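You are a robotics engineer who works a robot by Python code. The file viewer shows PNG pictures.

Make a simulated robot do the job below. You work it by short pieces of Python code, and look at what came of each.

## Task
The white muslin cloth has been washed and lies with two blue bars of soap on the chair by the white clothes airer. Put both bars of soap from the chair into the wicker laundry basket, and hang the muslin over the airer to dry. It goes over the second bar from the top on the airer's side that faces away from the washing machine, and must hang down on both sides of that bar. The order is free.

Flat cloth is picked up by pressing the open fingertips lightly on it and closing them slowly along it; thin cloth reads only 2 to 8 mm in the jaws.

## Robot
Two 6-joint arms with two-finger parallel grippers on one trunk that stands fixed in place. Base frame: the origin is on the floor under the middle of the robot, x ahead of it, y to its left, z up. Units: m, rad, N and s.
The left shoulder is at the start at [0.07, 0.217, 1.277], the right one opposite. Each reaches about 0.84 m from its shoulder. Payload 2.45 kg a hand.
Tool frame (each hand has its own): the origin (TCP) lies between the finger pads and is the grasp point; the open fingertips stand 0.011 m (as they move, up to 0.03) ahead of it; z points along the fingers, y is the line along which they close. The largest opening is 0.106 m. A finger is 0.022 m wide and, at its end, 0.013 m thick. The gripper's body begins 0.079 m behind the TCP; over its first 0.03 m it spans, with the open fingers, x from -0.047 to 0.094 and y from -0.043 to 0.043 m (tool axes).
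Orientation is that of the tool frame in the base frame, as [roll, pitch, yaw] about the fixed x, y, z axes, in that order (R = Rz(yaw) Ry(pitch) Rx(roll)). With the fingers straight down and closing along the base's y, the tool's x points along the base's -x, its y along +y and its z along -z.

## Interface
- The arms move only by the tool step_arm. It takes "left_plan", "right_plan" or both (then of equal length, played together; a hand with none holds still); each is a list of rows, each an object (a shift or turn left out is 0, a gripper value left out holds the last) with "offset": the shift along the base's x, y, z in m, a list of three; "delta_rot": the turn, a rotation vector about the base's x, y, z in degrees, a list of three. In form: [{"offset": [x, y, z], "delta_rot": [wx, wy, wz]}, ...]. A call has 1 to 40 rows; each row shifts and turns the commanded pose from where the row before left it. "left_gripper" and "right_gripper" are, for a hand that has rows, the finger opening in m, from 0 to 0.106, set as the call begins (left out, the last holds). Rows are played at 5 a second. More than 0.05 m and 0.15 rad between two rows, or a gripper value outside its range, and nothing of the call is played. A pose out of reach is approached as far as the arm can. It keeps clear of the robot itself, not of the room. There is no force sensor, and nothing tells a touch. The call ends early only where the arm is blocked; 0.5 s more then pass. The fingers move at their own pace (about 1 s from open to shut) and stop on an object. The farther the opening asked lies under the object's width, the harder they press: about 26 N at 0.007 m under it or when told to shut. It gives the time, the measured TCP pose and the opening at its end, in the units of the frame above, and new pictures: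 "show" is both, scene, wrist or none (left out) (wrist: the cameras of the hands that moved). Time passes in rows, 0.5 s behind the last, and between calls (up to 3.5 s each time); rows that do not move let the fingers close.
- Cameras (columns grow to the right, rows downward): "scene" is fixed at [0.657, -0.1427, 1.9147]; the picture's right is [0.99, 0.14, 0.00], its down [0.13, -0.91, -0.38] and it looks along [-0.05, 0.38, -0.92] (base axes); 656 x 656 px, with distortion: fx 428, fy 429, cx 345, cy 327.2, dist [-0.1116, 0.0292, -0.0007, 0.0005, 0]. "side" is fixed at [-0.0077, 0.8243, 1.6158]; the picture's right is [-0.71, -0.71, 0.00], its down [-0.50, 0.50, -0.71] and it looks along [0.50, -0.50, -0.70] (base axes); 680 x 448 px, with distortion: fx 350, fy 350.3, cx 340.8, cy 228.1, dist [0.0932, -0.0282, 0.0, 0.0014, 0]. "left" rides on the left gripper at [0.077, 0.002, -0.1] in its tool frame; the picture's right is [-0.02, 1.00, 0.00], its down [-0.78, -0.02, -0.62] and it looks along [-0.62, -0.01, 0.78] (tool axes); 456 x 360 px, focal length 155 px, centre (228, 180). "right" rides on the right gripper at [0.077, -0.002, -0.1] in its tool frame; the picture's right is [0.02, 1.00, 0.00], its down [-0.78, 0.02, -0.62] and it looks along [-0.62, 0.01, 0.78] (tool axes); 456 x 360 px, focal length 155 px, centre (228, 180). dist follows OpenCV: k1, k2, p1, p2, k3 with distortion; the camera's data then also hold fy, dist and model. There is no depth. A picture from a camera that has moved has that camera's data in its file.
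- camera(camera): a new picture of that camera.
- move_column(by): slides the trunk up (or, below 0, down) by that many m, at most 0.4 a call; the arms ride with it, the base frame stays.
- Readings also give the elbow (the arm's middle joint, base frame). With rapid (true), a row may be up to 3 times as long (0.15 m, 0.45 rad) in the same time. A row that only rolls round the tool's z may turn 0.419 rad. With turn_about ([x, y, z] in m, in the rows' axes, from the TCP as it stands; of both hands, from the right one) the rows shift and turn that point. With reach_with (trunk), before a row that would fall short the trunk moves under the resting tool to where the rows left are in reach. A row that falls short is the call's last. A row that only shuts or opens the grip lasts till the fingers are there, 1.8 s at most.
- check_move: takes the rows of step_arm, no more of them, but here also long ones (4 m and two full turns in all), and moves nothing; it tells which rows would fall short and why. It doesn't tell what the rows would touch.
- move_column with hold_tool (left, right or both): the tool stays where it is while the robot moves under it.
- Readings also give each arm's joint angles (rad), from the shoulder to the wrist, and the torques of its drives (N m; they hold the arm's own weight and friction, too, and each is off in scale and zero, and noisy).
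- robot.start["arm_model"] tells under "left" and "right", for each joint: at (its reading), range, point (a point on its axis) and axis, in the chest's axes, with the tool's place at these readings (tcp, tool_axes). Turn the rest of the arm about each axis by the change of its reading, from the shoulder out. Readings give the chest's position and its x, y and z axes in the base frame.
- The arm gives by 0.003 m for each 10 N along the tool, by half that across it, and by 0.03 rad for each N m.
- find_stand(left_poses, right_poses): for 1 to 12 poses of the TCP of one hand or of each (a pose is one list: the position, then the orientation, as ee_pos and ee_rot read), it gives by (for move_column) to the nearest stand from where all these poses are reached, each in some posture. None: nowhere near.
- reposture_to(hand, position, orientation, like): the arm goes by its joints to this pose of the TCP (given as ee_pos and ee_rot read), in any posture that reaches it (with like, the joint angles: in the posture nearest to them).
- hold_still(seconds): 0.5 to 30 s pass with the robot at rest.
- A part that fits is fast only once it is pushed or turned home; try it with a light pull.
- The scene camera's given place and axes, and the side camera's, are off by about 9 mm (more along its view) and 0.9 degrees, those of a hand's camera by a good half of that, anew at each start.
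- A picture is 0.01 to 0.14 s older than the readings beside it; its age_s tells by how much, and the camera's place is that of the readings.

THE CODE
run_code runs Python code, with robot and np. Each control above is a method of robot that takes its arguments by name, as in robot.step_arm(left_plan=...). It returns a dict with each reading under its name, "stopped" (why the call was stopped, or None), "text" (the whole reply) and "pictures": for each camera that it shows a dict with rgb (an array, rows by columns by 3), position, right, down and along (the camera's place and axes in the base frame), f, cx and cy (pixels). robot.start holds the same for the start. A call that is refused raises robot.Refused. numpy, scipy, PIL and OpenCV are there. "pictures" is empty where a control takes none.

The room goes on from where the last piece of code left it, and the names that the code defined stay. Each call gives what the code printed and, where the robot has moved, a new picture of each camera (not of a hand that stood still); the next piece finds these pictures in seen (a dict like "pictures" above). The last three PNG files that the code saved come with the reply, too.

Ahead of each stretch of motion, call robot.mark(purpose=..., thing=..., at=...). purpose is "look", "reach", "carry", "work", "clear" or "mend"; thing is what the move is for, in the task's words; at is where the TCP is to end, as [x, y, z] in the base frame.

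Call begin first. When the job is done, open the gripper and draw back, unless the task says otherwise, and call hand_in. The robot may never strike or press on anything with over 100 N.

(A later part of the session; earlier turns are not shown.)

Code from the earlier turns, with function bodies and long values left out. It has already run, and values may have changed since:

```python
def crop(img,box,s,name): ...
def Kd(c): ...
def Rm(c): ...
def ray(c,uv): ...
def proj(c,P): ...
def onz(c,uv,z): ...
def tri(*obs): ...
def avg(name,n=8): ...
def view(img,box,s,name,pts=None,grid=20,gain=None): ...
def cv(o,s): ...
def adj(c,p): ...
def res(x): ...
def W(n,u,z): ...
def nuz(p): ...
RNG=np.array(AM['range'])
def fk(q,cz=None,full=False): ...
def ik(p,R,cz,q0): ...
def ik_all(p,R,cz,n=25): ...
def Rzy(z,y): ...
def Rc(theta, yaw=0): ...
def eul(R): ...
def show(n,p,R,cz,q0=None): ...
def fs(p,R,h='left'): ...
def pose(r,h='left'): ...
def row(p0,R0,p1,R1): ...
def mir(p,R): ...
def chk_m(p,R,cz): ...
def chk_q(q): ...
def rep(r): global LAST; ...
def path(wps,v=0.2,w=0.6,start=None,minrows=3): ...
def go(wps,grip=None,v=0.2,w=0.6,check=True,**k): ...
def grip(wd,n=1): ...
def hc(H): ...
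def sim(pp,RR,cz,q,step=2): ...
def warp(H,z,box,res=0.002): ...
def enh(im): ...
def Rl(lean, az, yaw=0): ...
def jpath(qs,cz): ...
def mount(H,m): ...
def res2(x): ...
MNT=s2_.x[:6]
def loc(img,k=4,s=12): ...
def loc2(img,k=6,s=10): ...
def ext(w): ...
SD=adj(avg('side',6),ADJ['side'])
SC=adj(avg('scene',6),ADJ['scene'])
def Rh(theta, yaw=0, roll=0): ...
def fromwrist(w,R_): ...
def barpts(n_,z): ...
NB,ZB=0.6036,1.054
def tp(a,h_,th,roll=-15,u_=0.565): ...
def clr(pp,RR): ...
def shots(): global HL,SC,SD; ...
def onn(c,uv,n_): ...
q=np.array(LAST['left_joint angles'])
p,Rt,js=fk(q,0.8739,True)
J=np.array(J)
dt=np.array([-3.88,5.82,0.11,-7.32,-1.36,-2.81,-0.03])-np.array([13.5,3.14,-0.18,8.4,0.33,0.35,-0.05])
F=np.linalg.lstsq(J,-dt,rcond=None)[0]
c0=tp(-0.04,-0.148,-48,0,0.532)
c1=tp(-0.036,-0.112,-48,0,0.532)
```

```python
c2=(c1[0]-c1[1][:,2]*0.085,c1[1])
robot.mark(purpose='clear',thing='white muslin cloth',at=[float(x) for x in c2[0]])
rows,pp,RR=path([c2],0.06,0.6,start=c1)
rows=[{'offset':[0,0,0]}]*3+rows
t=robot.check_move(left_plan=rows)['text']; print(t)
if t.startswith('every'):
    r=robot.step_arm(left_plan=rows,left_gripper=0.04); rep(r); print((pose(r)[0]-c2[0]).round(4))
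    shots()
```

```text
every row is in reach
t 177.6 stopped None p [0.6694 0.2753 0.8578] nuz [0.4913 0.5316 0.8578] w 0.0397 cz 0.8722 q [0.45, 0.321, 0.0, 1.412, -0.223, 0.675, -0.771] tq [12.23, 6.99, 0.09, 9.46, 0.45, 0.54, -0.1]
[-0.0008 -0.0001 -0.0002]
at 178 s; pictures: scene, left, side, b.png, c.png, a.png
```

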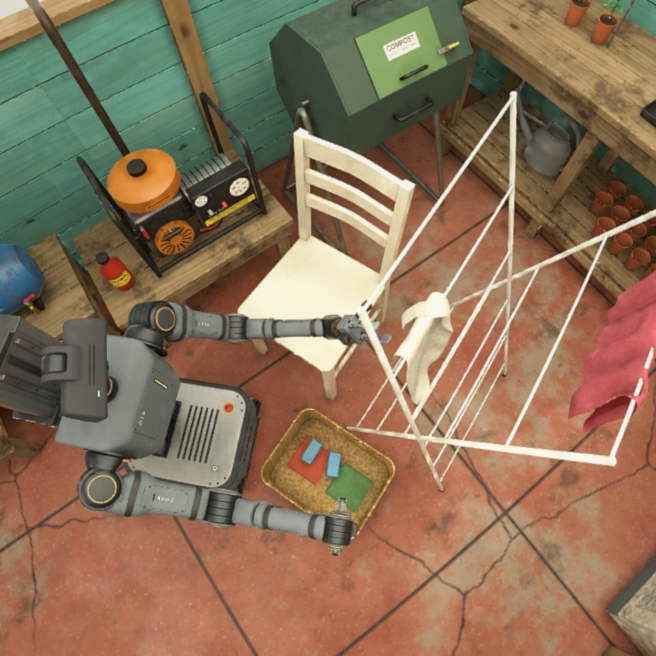

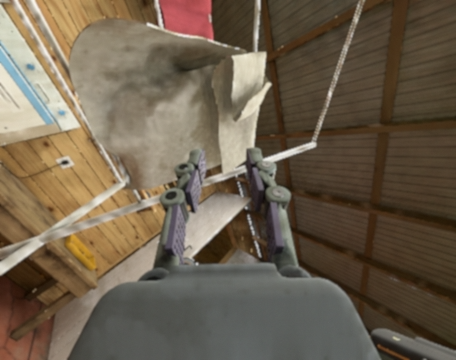

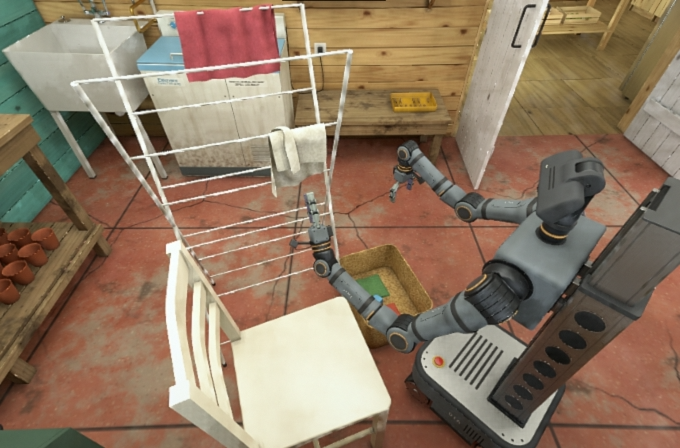

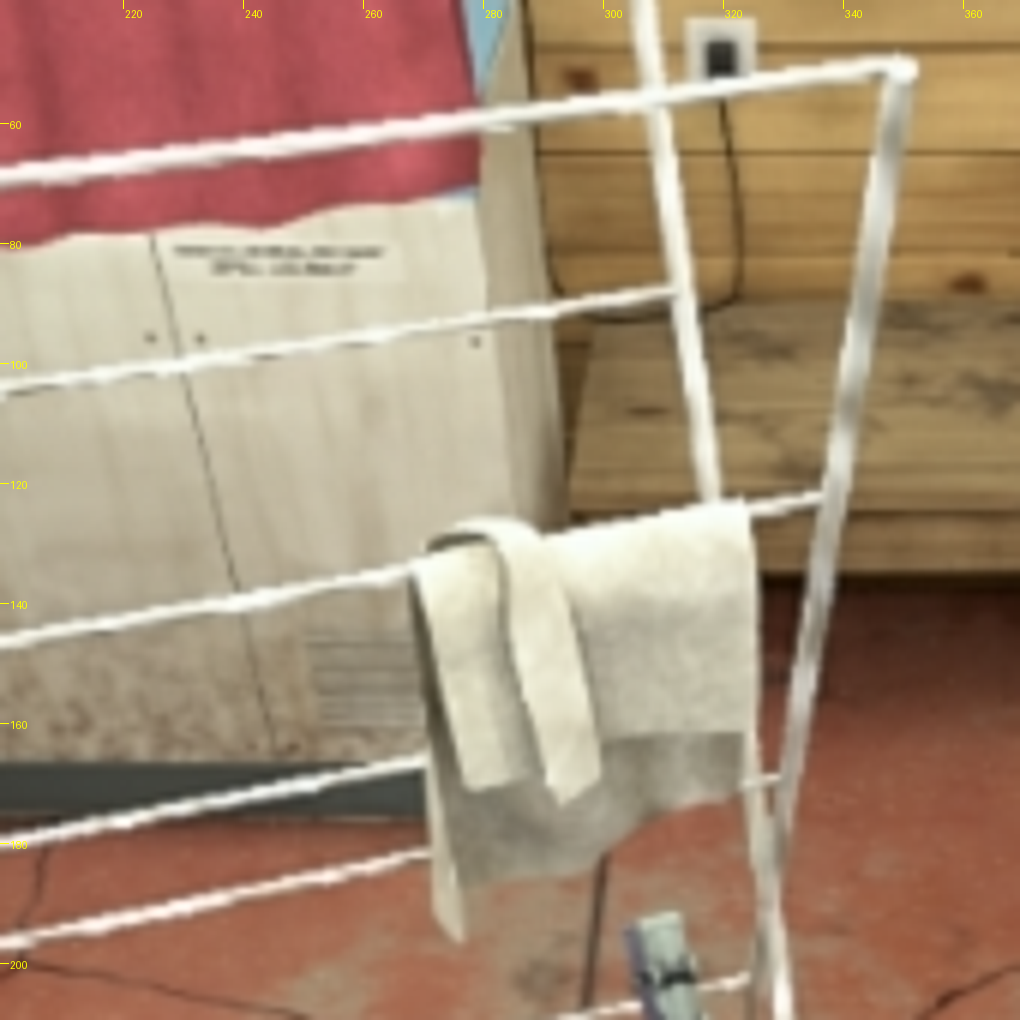

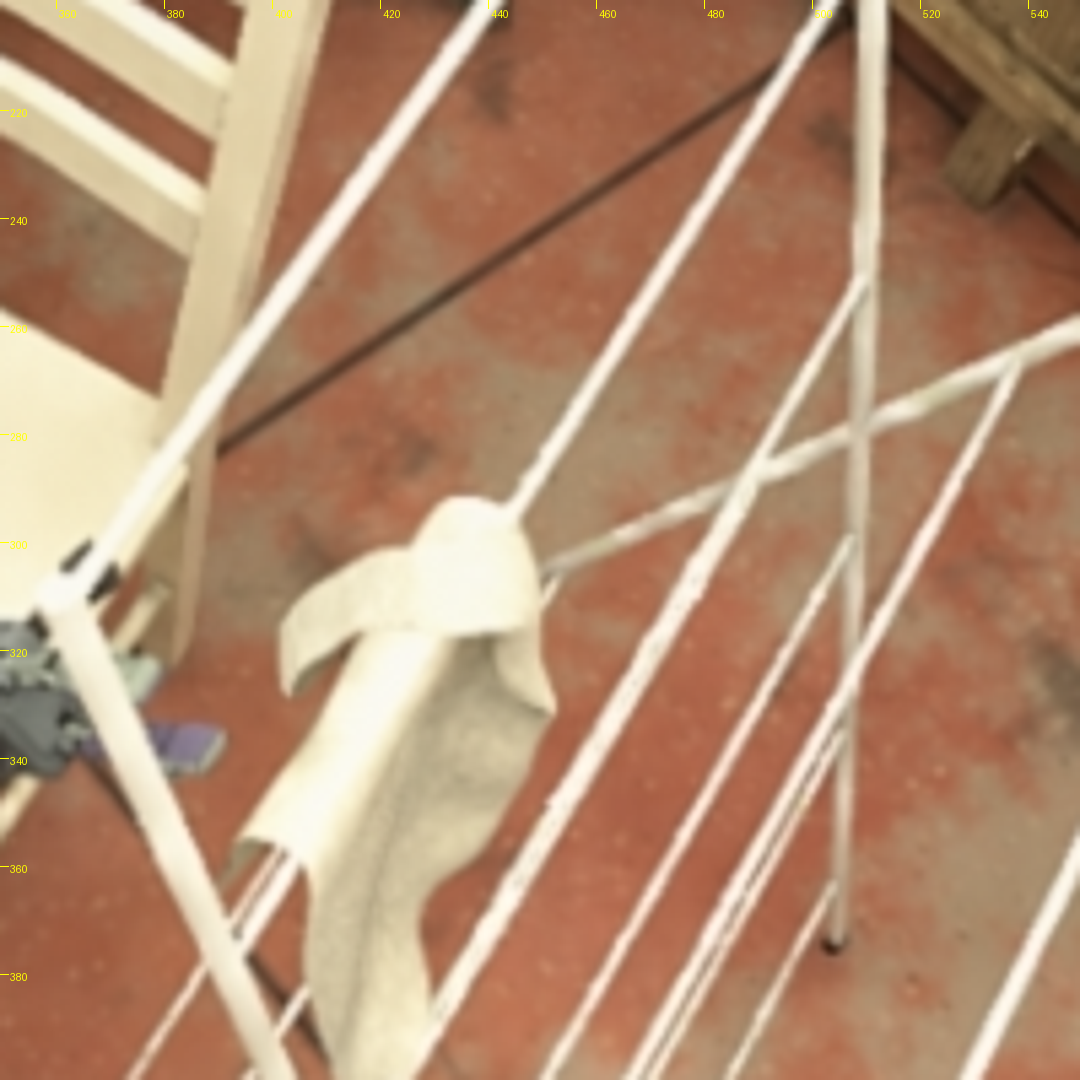

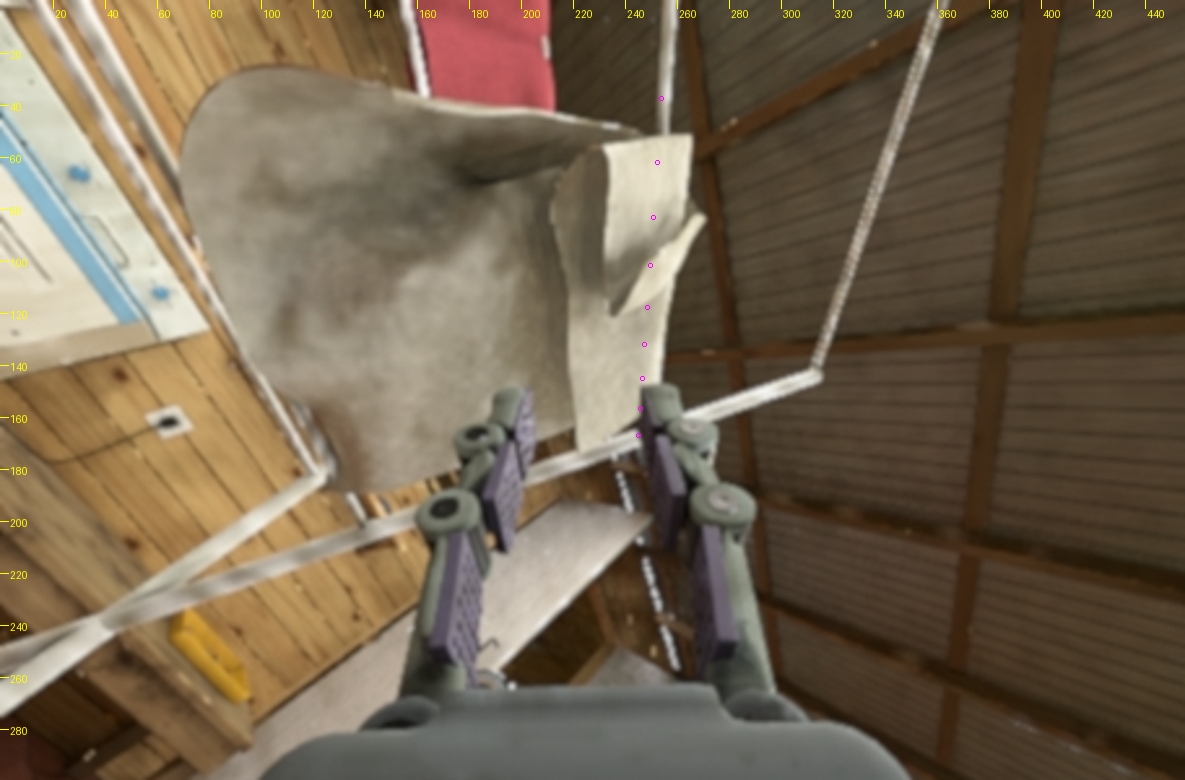

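```python
HM=mount(HL,MNT)
view(SD['rgb'],(245,105,345,205),10,'b.png');view(SC['rgb'],(375,280,485,420),8,'c.png')
view(HL['rgb'],(60,20,300,200),5,'a.png')
```

```text
at 178 s; pictures: b.png, c.png, a.png
```

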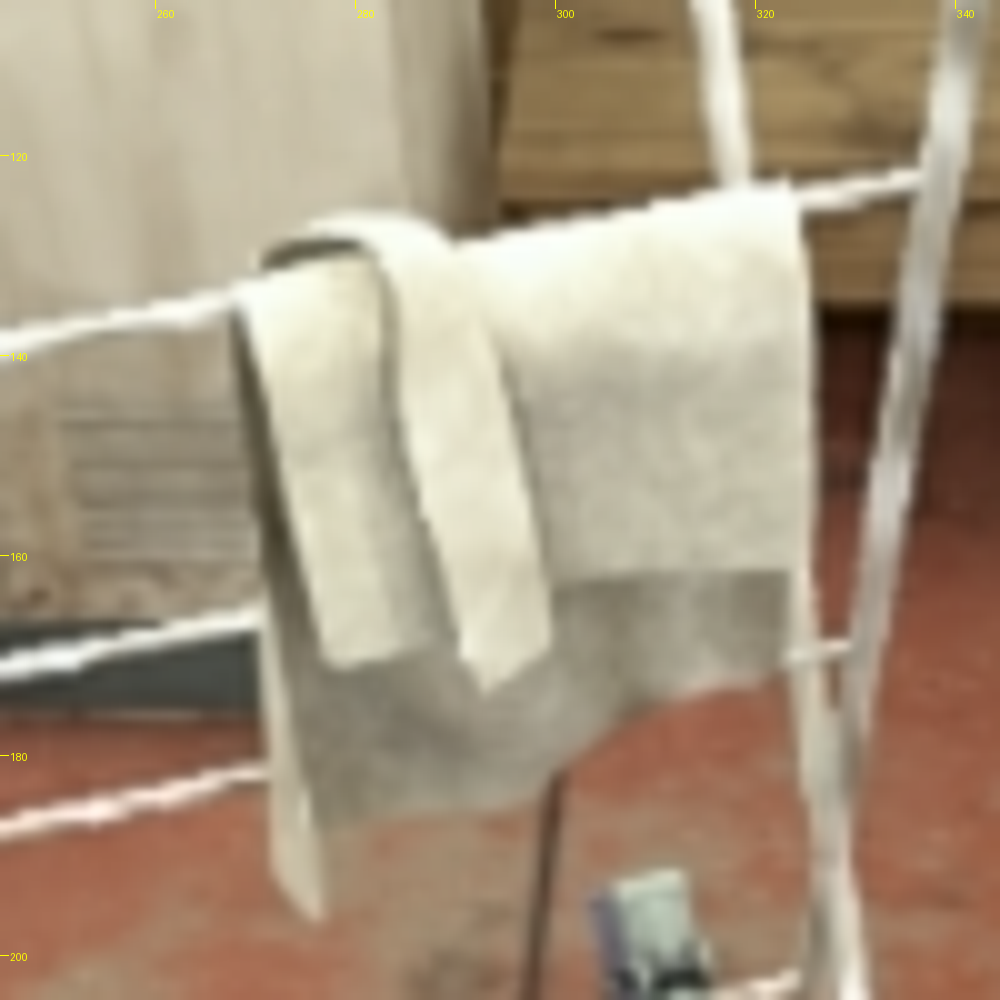

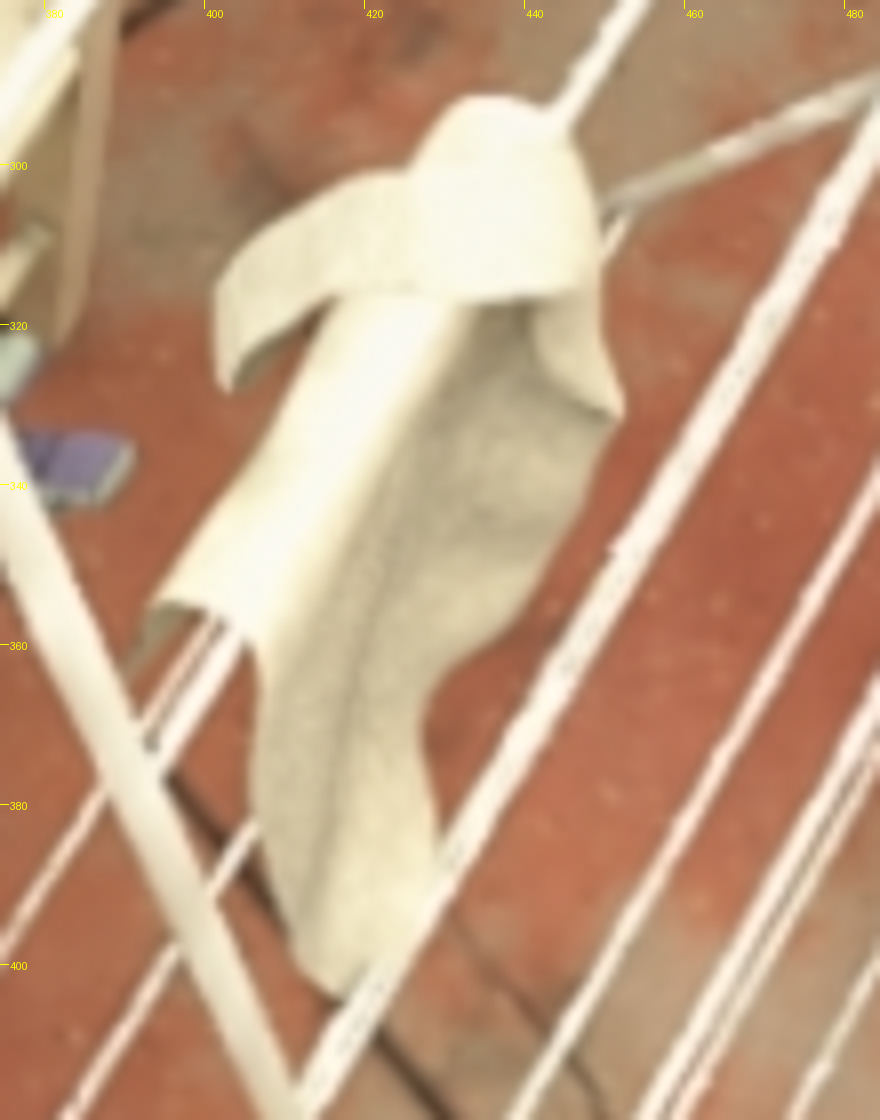

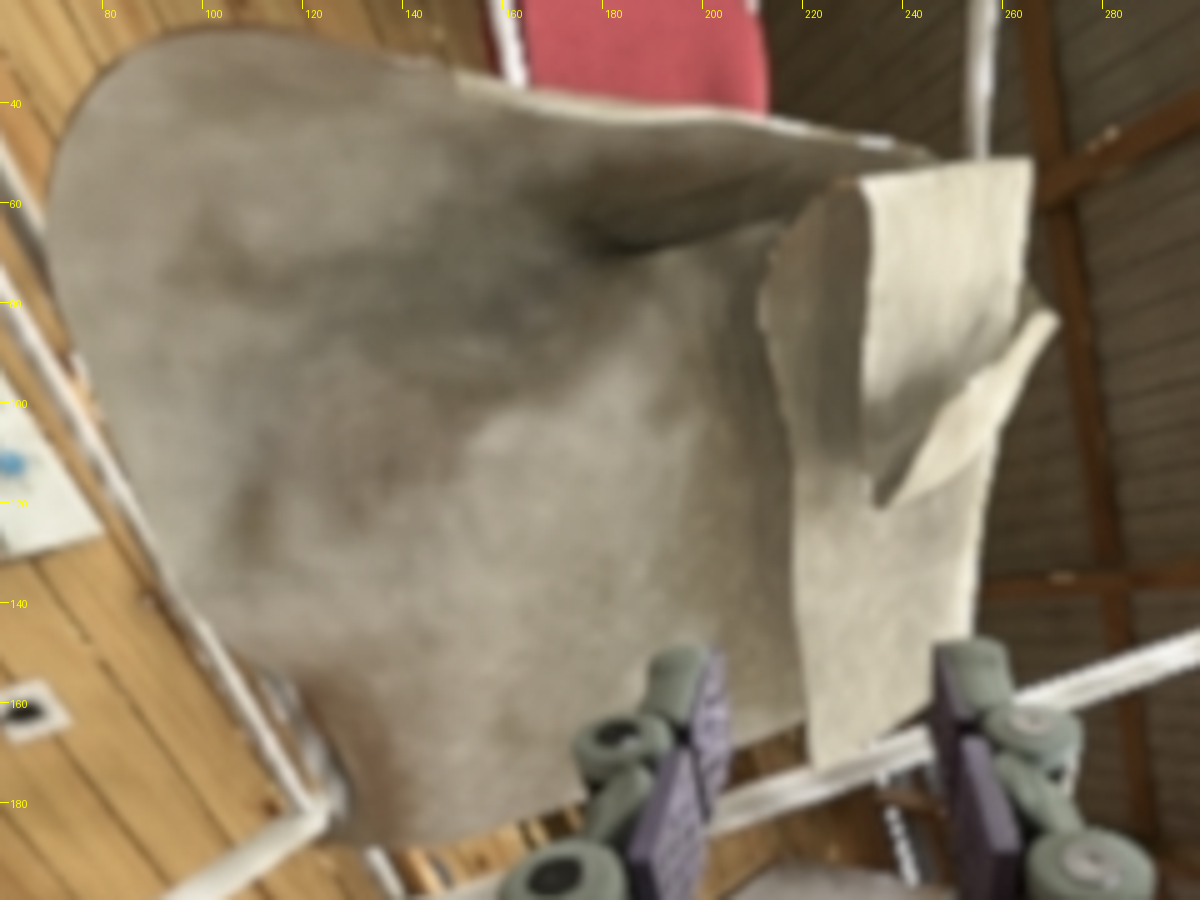

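```python
da=cv((245,105),10); sa=cv((375,280),8); ha=cv((60,20),5)
def T(name,*o):
    P,e=tri(*o); print(name,nuz(P).round(3),'below bar',round(ZB-P[2],3),e)
T('near right',(SD,da(803,568)),(HM,ha(815,772)))
T('near left',(SD,da(332,668)),(HM,ha(850,180)))
T('fold corner',(SD,da(485,693)),(HM,ha(885,510)),(SC,sa(228,392)))
T('far left corner',(SD,da(320,920)),(HM,ha(200,25)))
T('far right corner',(HM,ha(320,835)),(SC,sa(345,1005)))
for uv in [(560,580),(620,575),(700,572),(790,568)]:
    print([onn(SD,da(*uv),n_).round(3) for n_ in (0.58,0.59)])
print('bar ends of cloth',onn(SD,da(237,300),NB).round(3),onn(SD,da(800,200),NB).round(3))
```

```text
near right [0.574 0.448 0.941] below bar 0.113 [0.0005, 0.0005]
near left [0.563 0.608 0.948] below bar 0.106 [0.0004, 0.0004]
fold corner [0.55  0.551 0.935] below bar 0.119 [0.0119, 0.0103, 0.0082]
far left corner [0.578 0.624 0.837] below bar 0.217 [0.0017, 0.0017]
far right corner [0.686 0.435 0.814] below bar 0.24 [0.0032, 0.0032]
[array([0.58 , 0.529, 0.951]), array([0.59 , 0.526, 0.944])]
[array([0.58 , 0.509, 0.949]), array([0.59 , 0.506, 0.942])]
[array([0.58 , 0.482, 0.944]), array([0.59 , 0.479, 0.936])]
[array([0.58 , 0.451, 0.938]), array([0.59 , 0.448, 0.931])]
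bar ends of cloth [0.604 0.613 1.055] [0.604 0.436 1.055]
at 178 s; pictures: none, as the robot has not moved
```

```python
def edgept(suv,h1,h2):
    o,v=ray(SD,suv); o1,v1=ray(HM,h1); _,v2=ray(HM,h2); nn=np.cross(v1,v2)
    return nuz(o+v*((o1-o)@nn)/(v@nn))
for uv in [(560,580),(600,576),(640,574)]:
    print(edgept(da(*uv),ha(792,500),ha(797,650)).round(4))
T('strip tip',(HM,ha(885,510)),(SC,sa(228,392)))
T('strip tip2',(SD,da(550,640)),(HM,ha(885,510)),(SC,sa(228,392)))
UG=0.518
pre=tp(-0.0225-0.669*0.06,-0.076-0.743*0.06,-48,0,UG); gr=tp(-0.0225,-0.076,-48,0,UG)
up=[tp(-0.06,-0.048,-36,0,UG),tp(-0.078,0.0,-18,0,UG),tp(-0.085,0.05,0,0,UG),tp(-0.122,0.092,10,0,UG)]
dn=[tp(-0.143,0.015,-8,0,UG),tp(-0.115,-0.075,-32,0,UG),tp(-0.05,-0.125,-48,0,UG)]
allrows=[];s=c2
for w_ in [pre,gr]+up+dn:
    allrows.append(row(s[0],s[1],w_[0],w_[1])); s=w_
print(robot.check_move(left_plan=allrows)['text'])
qq=np.array(LAST['left_joint angles'])
try:
  for w_ in [pre,gr]+up+dn:
    o_=ik(w_[0],w_[1],qq,0.872); print(o_); qq=o_[0] if isinstance(o_,tuple) else o_
except Exception as e: print(e)
```

```text
[0.5853 0.5273 0.9477]
[0.5846 0.5141 0.9466]
[0.5834 0.501  0.9451]
strip tip [0.559 0.536 0.958] below bar 0.096 [0.0007, 0.0007]
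strip tip2 [0.555 0.539 0.949] below bar 0.105 [0.0014, 0.0026, 0.0028]
left hand would fall short: row 5, 6, 7 (row 5: joint 5 at its end (1 is at the shoulder); short by 0.031 m and 0.175 rad; another posture of the arm reaches the last pose; with reach_with the robot looks for a place from which the rows are in reach)
too many indices for array: array is 0-dimensional, but 1 were indexed
at 178 s; pictures: scene, side
```

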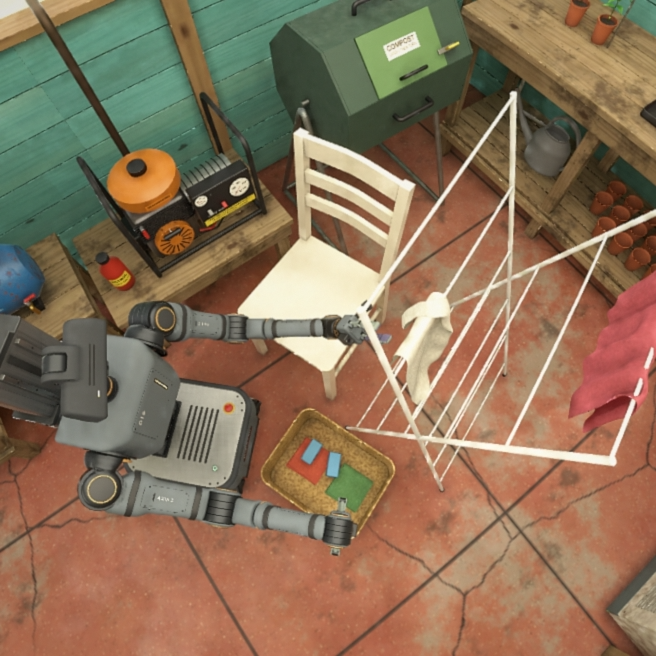

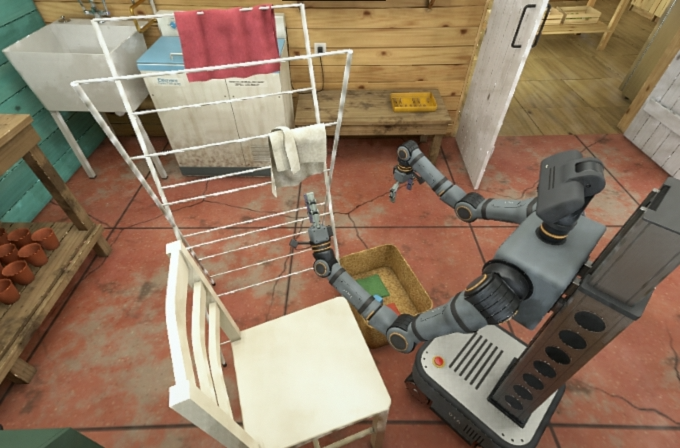

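```python
print(RNG)
def test(wl):
    qq=np.array(LAST['left_joint angles'])
    for w_ in wl:
        qq,e=ik(w_[0],w_[1],0.872,qq); print(nuz(w_[0]).round(3),qq.round(2),round(e,4))
    allrows=[];s=c2
    for w_ in wl:
        allrows.append(row(s[0],s[1],w_[0],w_[1])); s=w_
    print(robot.check_move(left_plan=allrows)['text'])
UG=0.515
pre=tp(-0.019-0.669*0.055,-0.076-0.743*0.055,-48,0,UG); gr=tp(-0.019,-0.076,-48,0,UG)
for tt in (-20,-28):
    up=[tp(-0.056,-0.05,-42,0,UG),tp(-0.075,-0.003,-34,0,UG),tp(-0.082,0.042,tt-3,0,UG),tp(-0.122,0.08,tt,0,UG)]
    dn=[tp(-0.14,0.012,tt-5,0,UG),tp(-0.112,-0.074,-38,0,UG),tp(-0.05,-0.122,-48,0,UG)]
    test([pre,gr]+up+dn)
```

```text
[[-1.1519  2.9671]
 [-0.4014  2.5656]
 [ 0.      0.    ]
 [ 0.0349  2.5133]
 [-2.8623  2.8623]
 [-2.0071  0.9599]
 [-3.002   3.002 ]]
[0.529 0.515 0.916] [ 0.6   0.23  0.    1.38 -0.41  0.57 -0.66] 0.0
[0.566 0.515 0.957] [ 0.77  0.17  0.    1.24 -0.52  0.55 -0.61] 0.0
[0.527 0.515 0.985] [ 0.68  0.29  0.    1.53 -0.9   0.36 -0.11] 0.0
[0.505 0.515 1.035] [ 0.74  0.4   0.    1.68 -1.73  0.37  0.85] 0.0
[0.496 0.515 1.085] [ 0.92  0.46  0.    1.71 -2.11  0.68  1.32] 0.0
[0.455 0.515 1.124] [ 1.    0.58  0.    1.77 -2.11  0.81  1.48] 0.0
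[0.438 0.515 1.054] [ 0.67  0.76  0.    1.92 -2.    0.45  1.5 ] 0.0
[0.47  0.515 0.963] [ 0.48  0.5   0.    1.78 -0.87  0.25  0.05] 0.0
[0.535 0.515 0.911] [ 0.62  0.22  0.    1.35 -0.41  0.59 -0.68] 0.0
every row is in reach
[0.529 0.515 0.916] [ 0.6   0.23  0.    1.38 -0.41  0.57 -0.66] 0.0
[0.566 0.515 0.957] [ 0.77  0.17  0.    1.24 -0.52  0.55 -0.61] 0.0
[0.527 0.515 0.985] [ 0.68  0.29  0.    1.53 -0.9   0.36 -0.11] 0.0
[0.505 0.515 1.035] [ 0.74  0.4   0.    1.68 -1.73  0.37  0.85] 0.0
[0.498 0.515 1.082] [ 0.86  0.43  0.    1.69 -1.98  0.49  1.15] 0.0
[0.457 0.515 1.121] [ 0.92  0.56  0.    1.78 -2.07  0.61  1.41] 0.0
[0.44  0.515 1.051] [ 0.62  0.69  0.    1.89 -1.87  0.29  1.28] 0.0
[0.47  0.515 0.963] [ 0.48  0.5   0.    1.78 -0.87  0.25  0.05] 0.0
[0.535 0.515 0.911] [ 0.62  0.22  0.    1.35 -0.41  0.59 -0.68] 0.0
every row is in reach
at 178 s; pictures: scene, side
```

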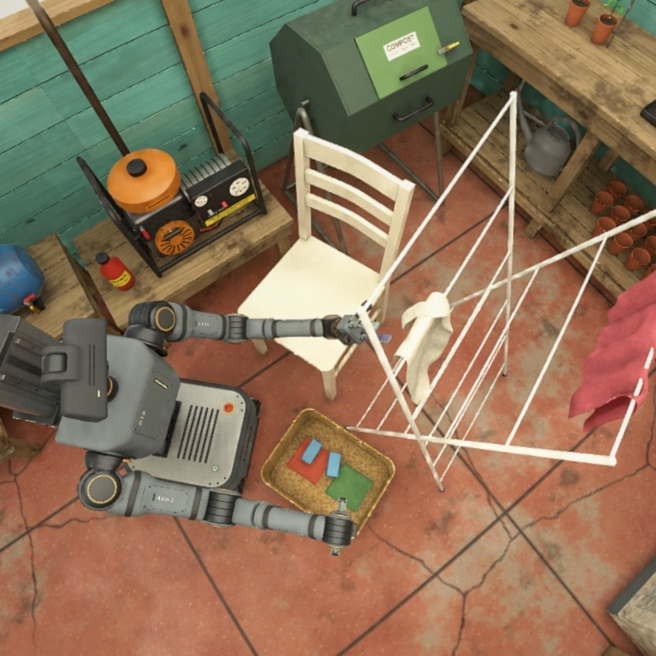

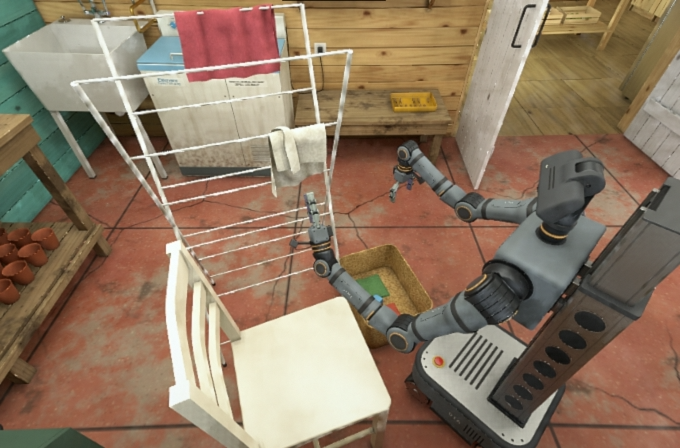

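```python
pre=tp(-0.0185-0.669*0.06,-0.078-0.743*0.06,-48,0,UG); gr=tp(-0.0185,-0.078,-48,0,UG)
robot.mark(purpose='mend',thing='white muslin cloth',at=[float(x) for x in gr[0]])
go([pre,gr],grip=0.056,v=0.06,start=c2)
shots()
```

```text
13 rows; err [-0.002  -0.0006  0.0014]
t 181.0 stopped None p [0.7286 0.2281 0.9566] nuz [0.5648 0.5137 0.9566] w 0.0556 cz 0.8737 q [0.763, 0.169, 0.0, 1.255, -0.506, 0.557, -0.623] tq [14.96, 2.37, -0.12, 9.57, 0.3, 0.39, -0.06]
at 181 s; pictures: scene, left, side, b.png, c.png, a.png
```

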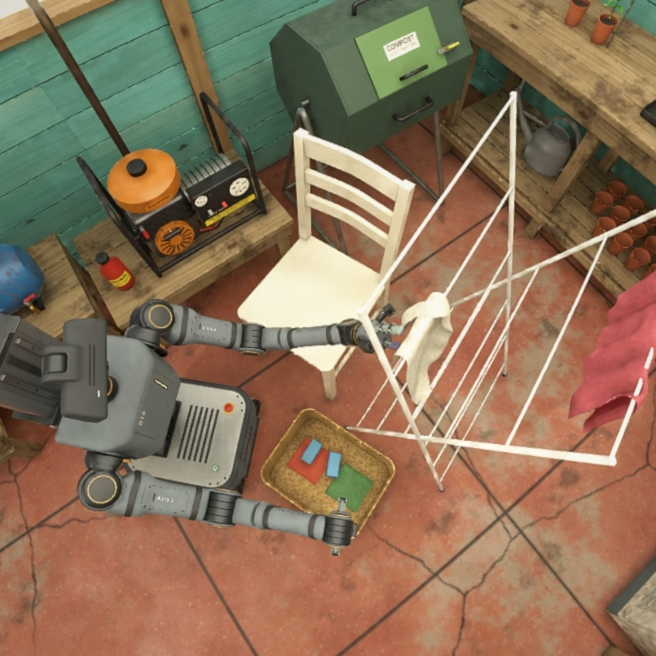

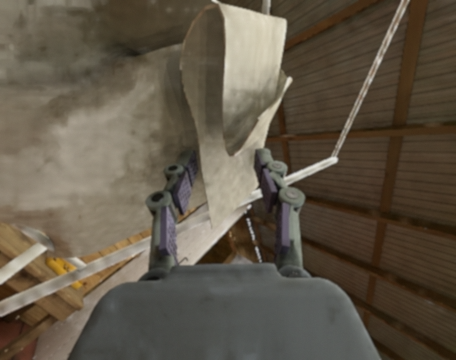

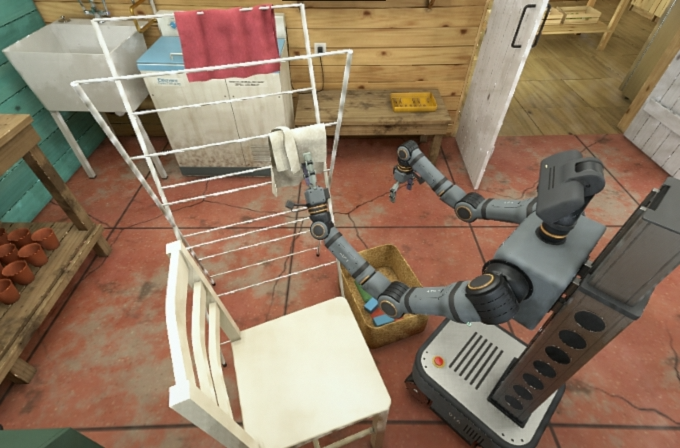

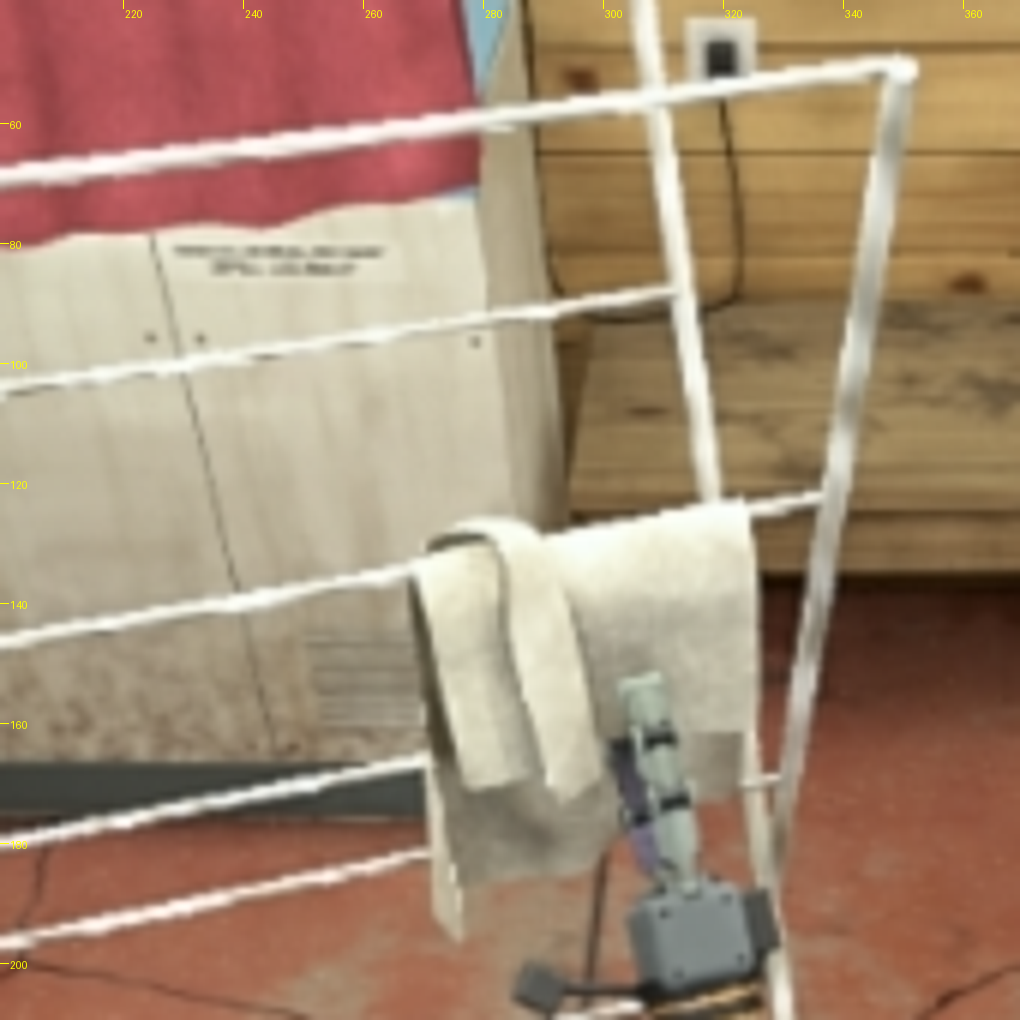

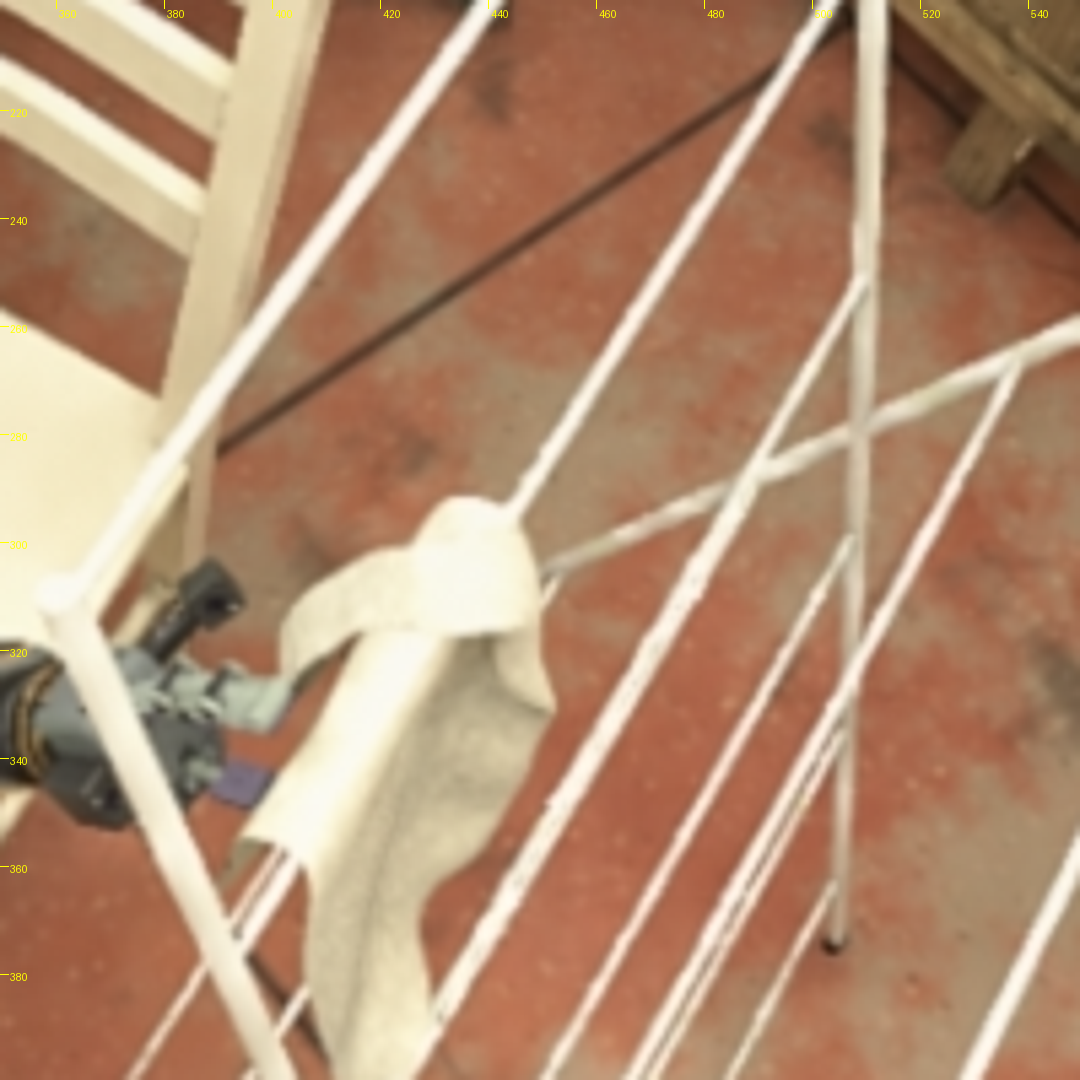

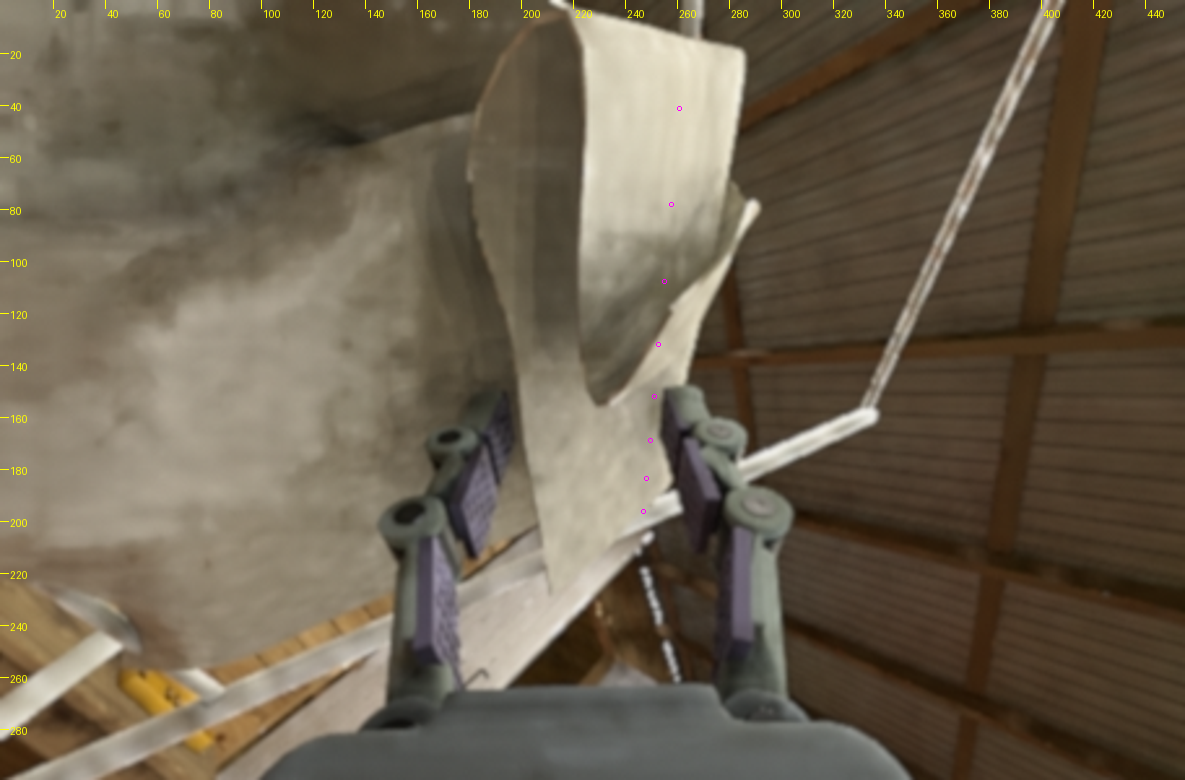

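```python
up=[tp(-0.056,-0.052,-42,0,UG),tp(-0.075,-0.005,-33,0,UG),tp(-0.078,0.042,-24,0,UG),tp(-0.120,0.082,-20,0,UG)]
robot.mark(purpose='mend',thing='white muslin cloth',at=[float(x) for x in up[-1][0]])
grip(0.0,3)
if 0.0012<LAST['left_width']<0.009:
    go(up,v=0.055,w=0.3,start=gr)
shots()
```

```text
t 182.6 stopped None p [0.7308 0.2273 0.9554] nuz [0.5672 0.5139 0.9554] w 0.0024 cz 0.8737 q [0.763, 0.169, 0.0, 1.257, -0.511, 0.553, -0.618] tq [14.37, 2.88, -0.1, 9.05, 0.29, 0.5, -0.06]
22 rows; err [ 0.001  -0.0004 -0.0005]
t 187.6 stopped None p [0.6326 0.2742 1.1259] nuz [0.4583 0.5151 1.1259] w 0.0019 cz 0.8726 q [1.011, 0.578, 0.0, 1.773, -2.117, 0.819, 1.489] tq [14.51, 7.08, 0.12, 6.15, 0.02, -2.13, 0.05]
at 188 s; pictures: scene, left, side, b.png, c.png, a.png
```

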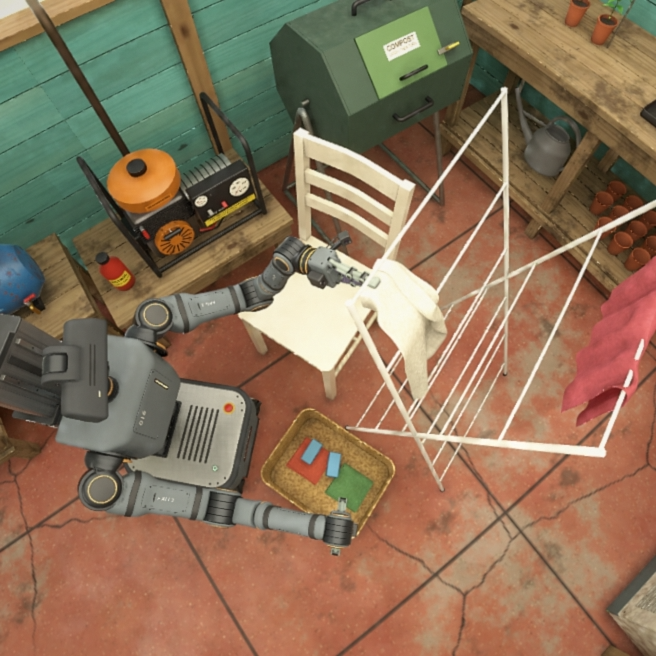

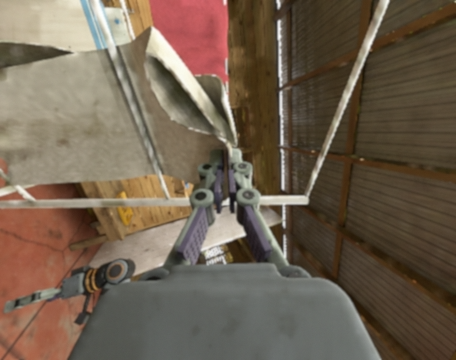

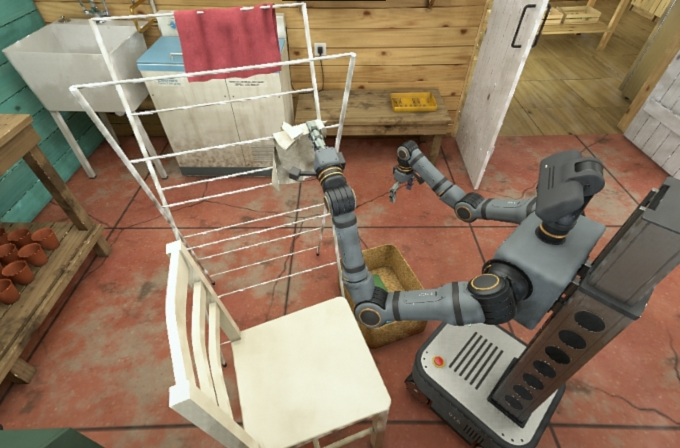

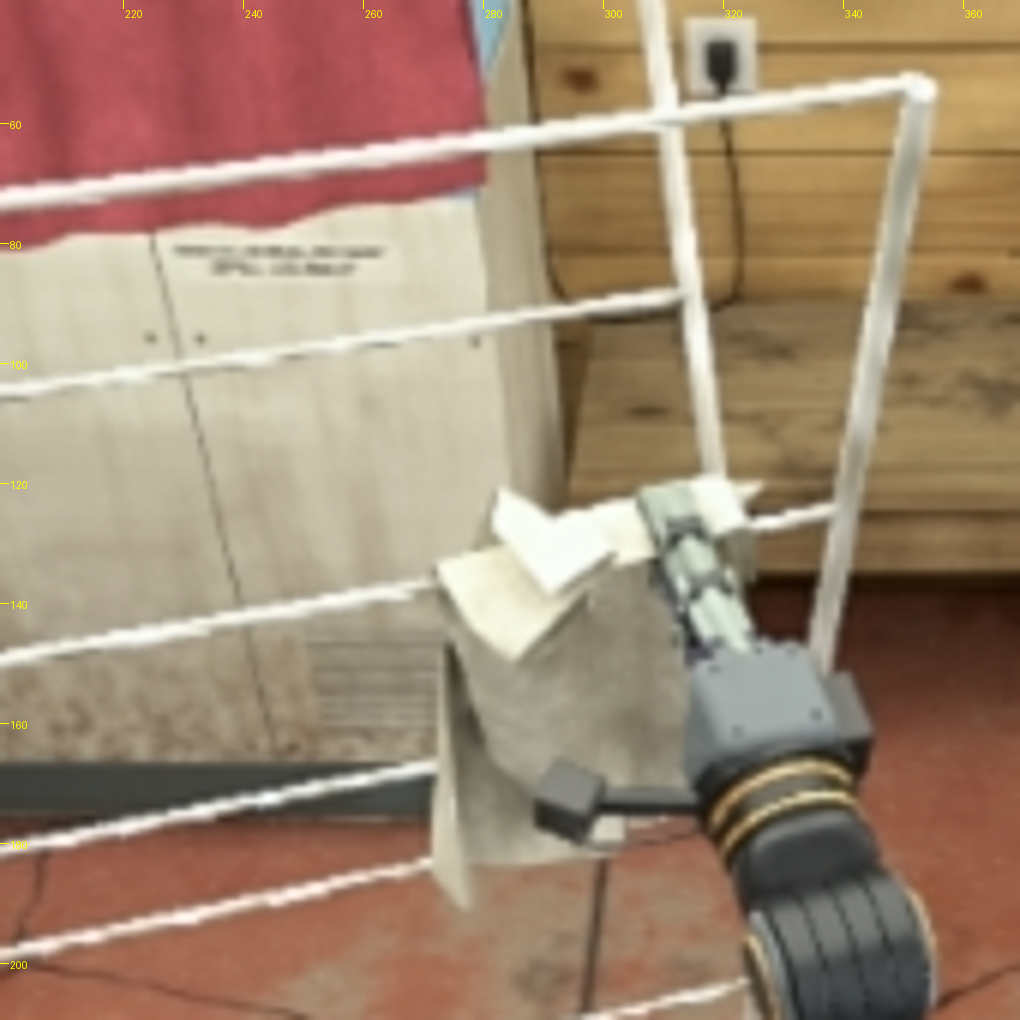

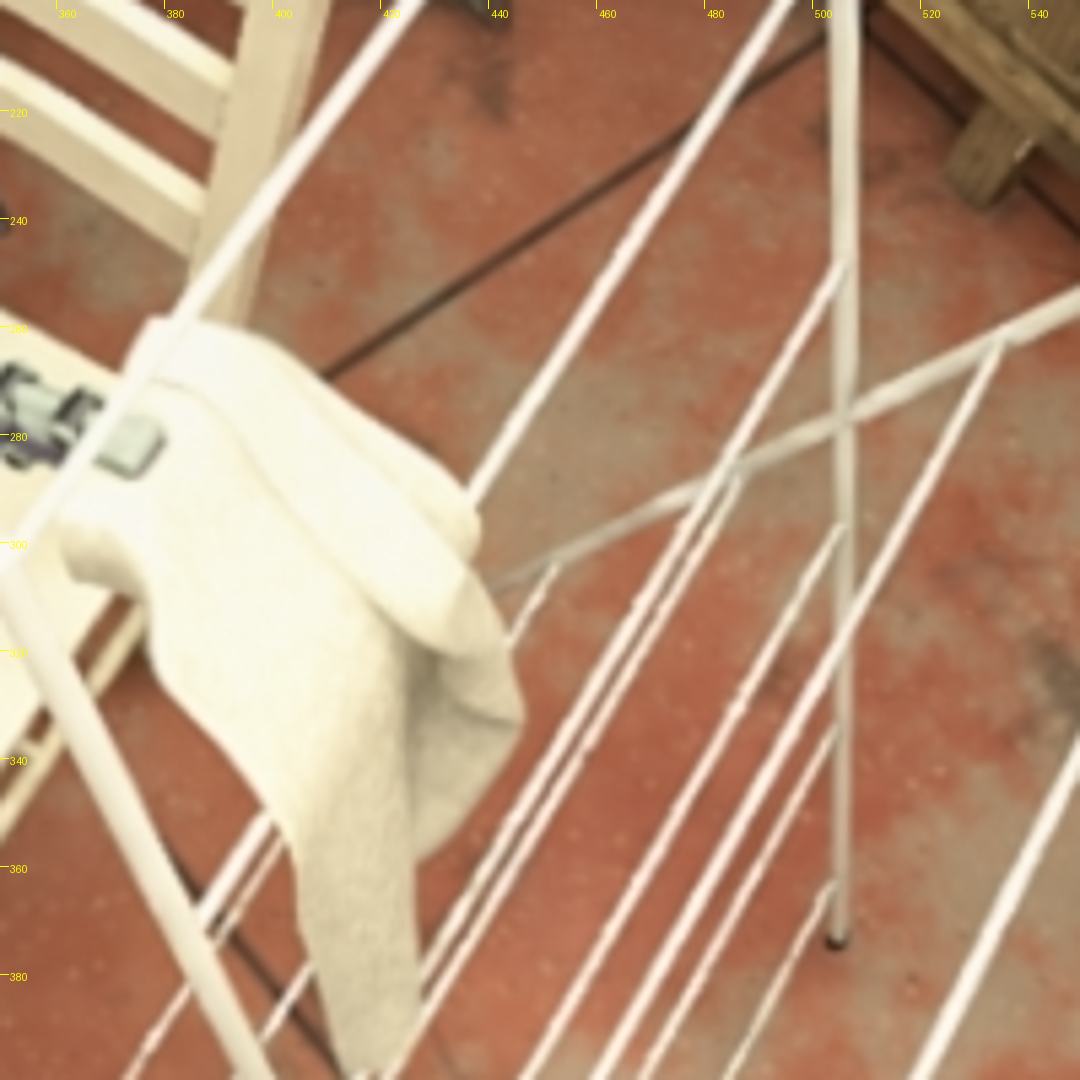

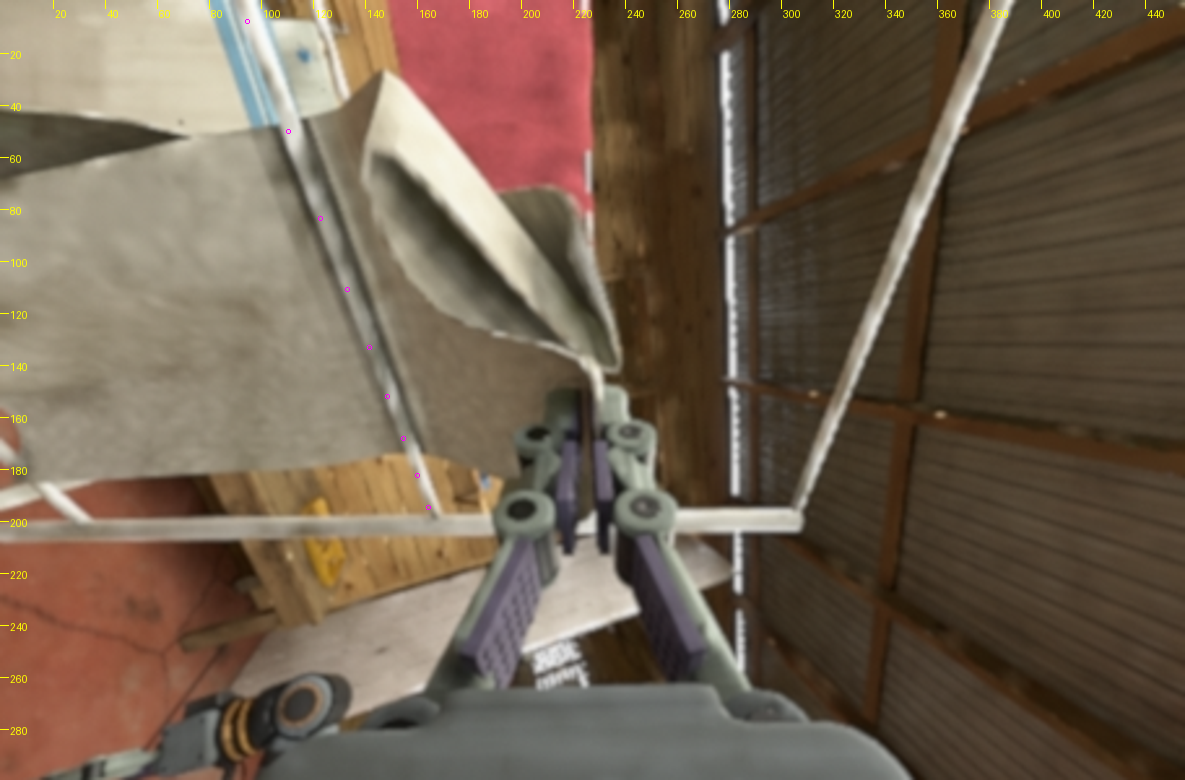

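```python
HL3,SD3,SC3=HL,SD,SC
view(SD['rgb'],(270,120,360,210),11,'b.png');view(SC['rgb'],(380,340,460,430),12,'c.png')
view(HL['rgb'],(0,130,120,230),9,'a.png')
```

```text
at 188 s; pictures: b.png, c.png, a.png
```

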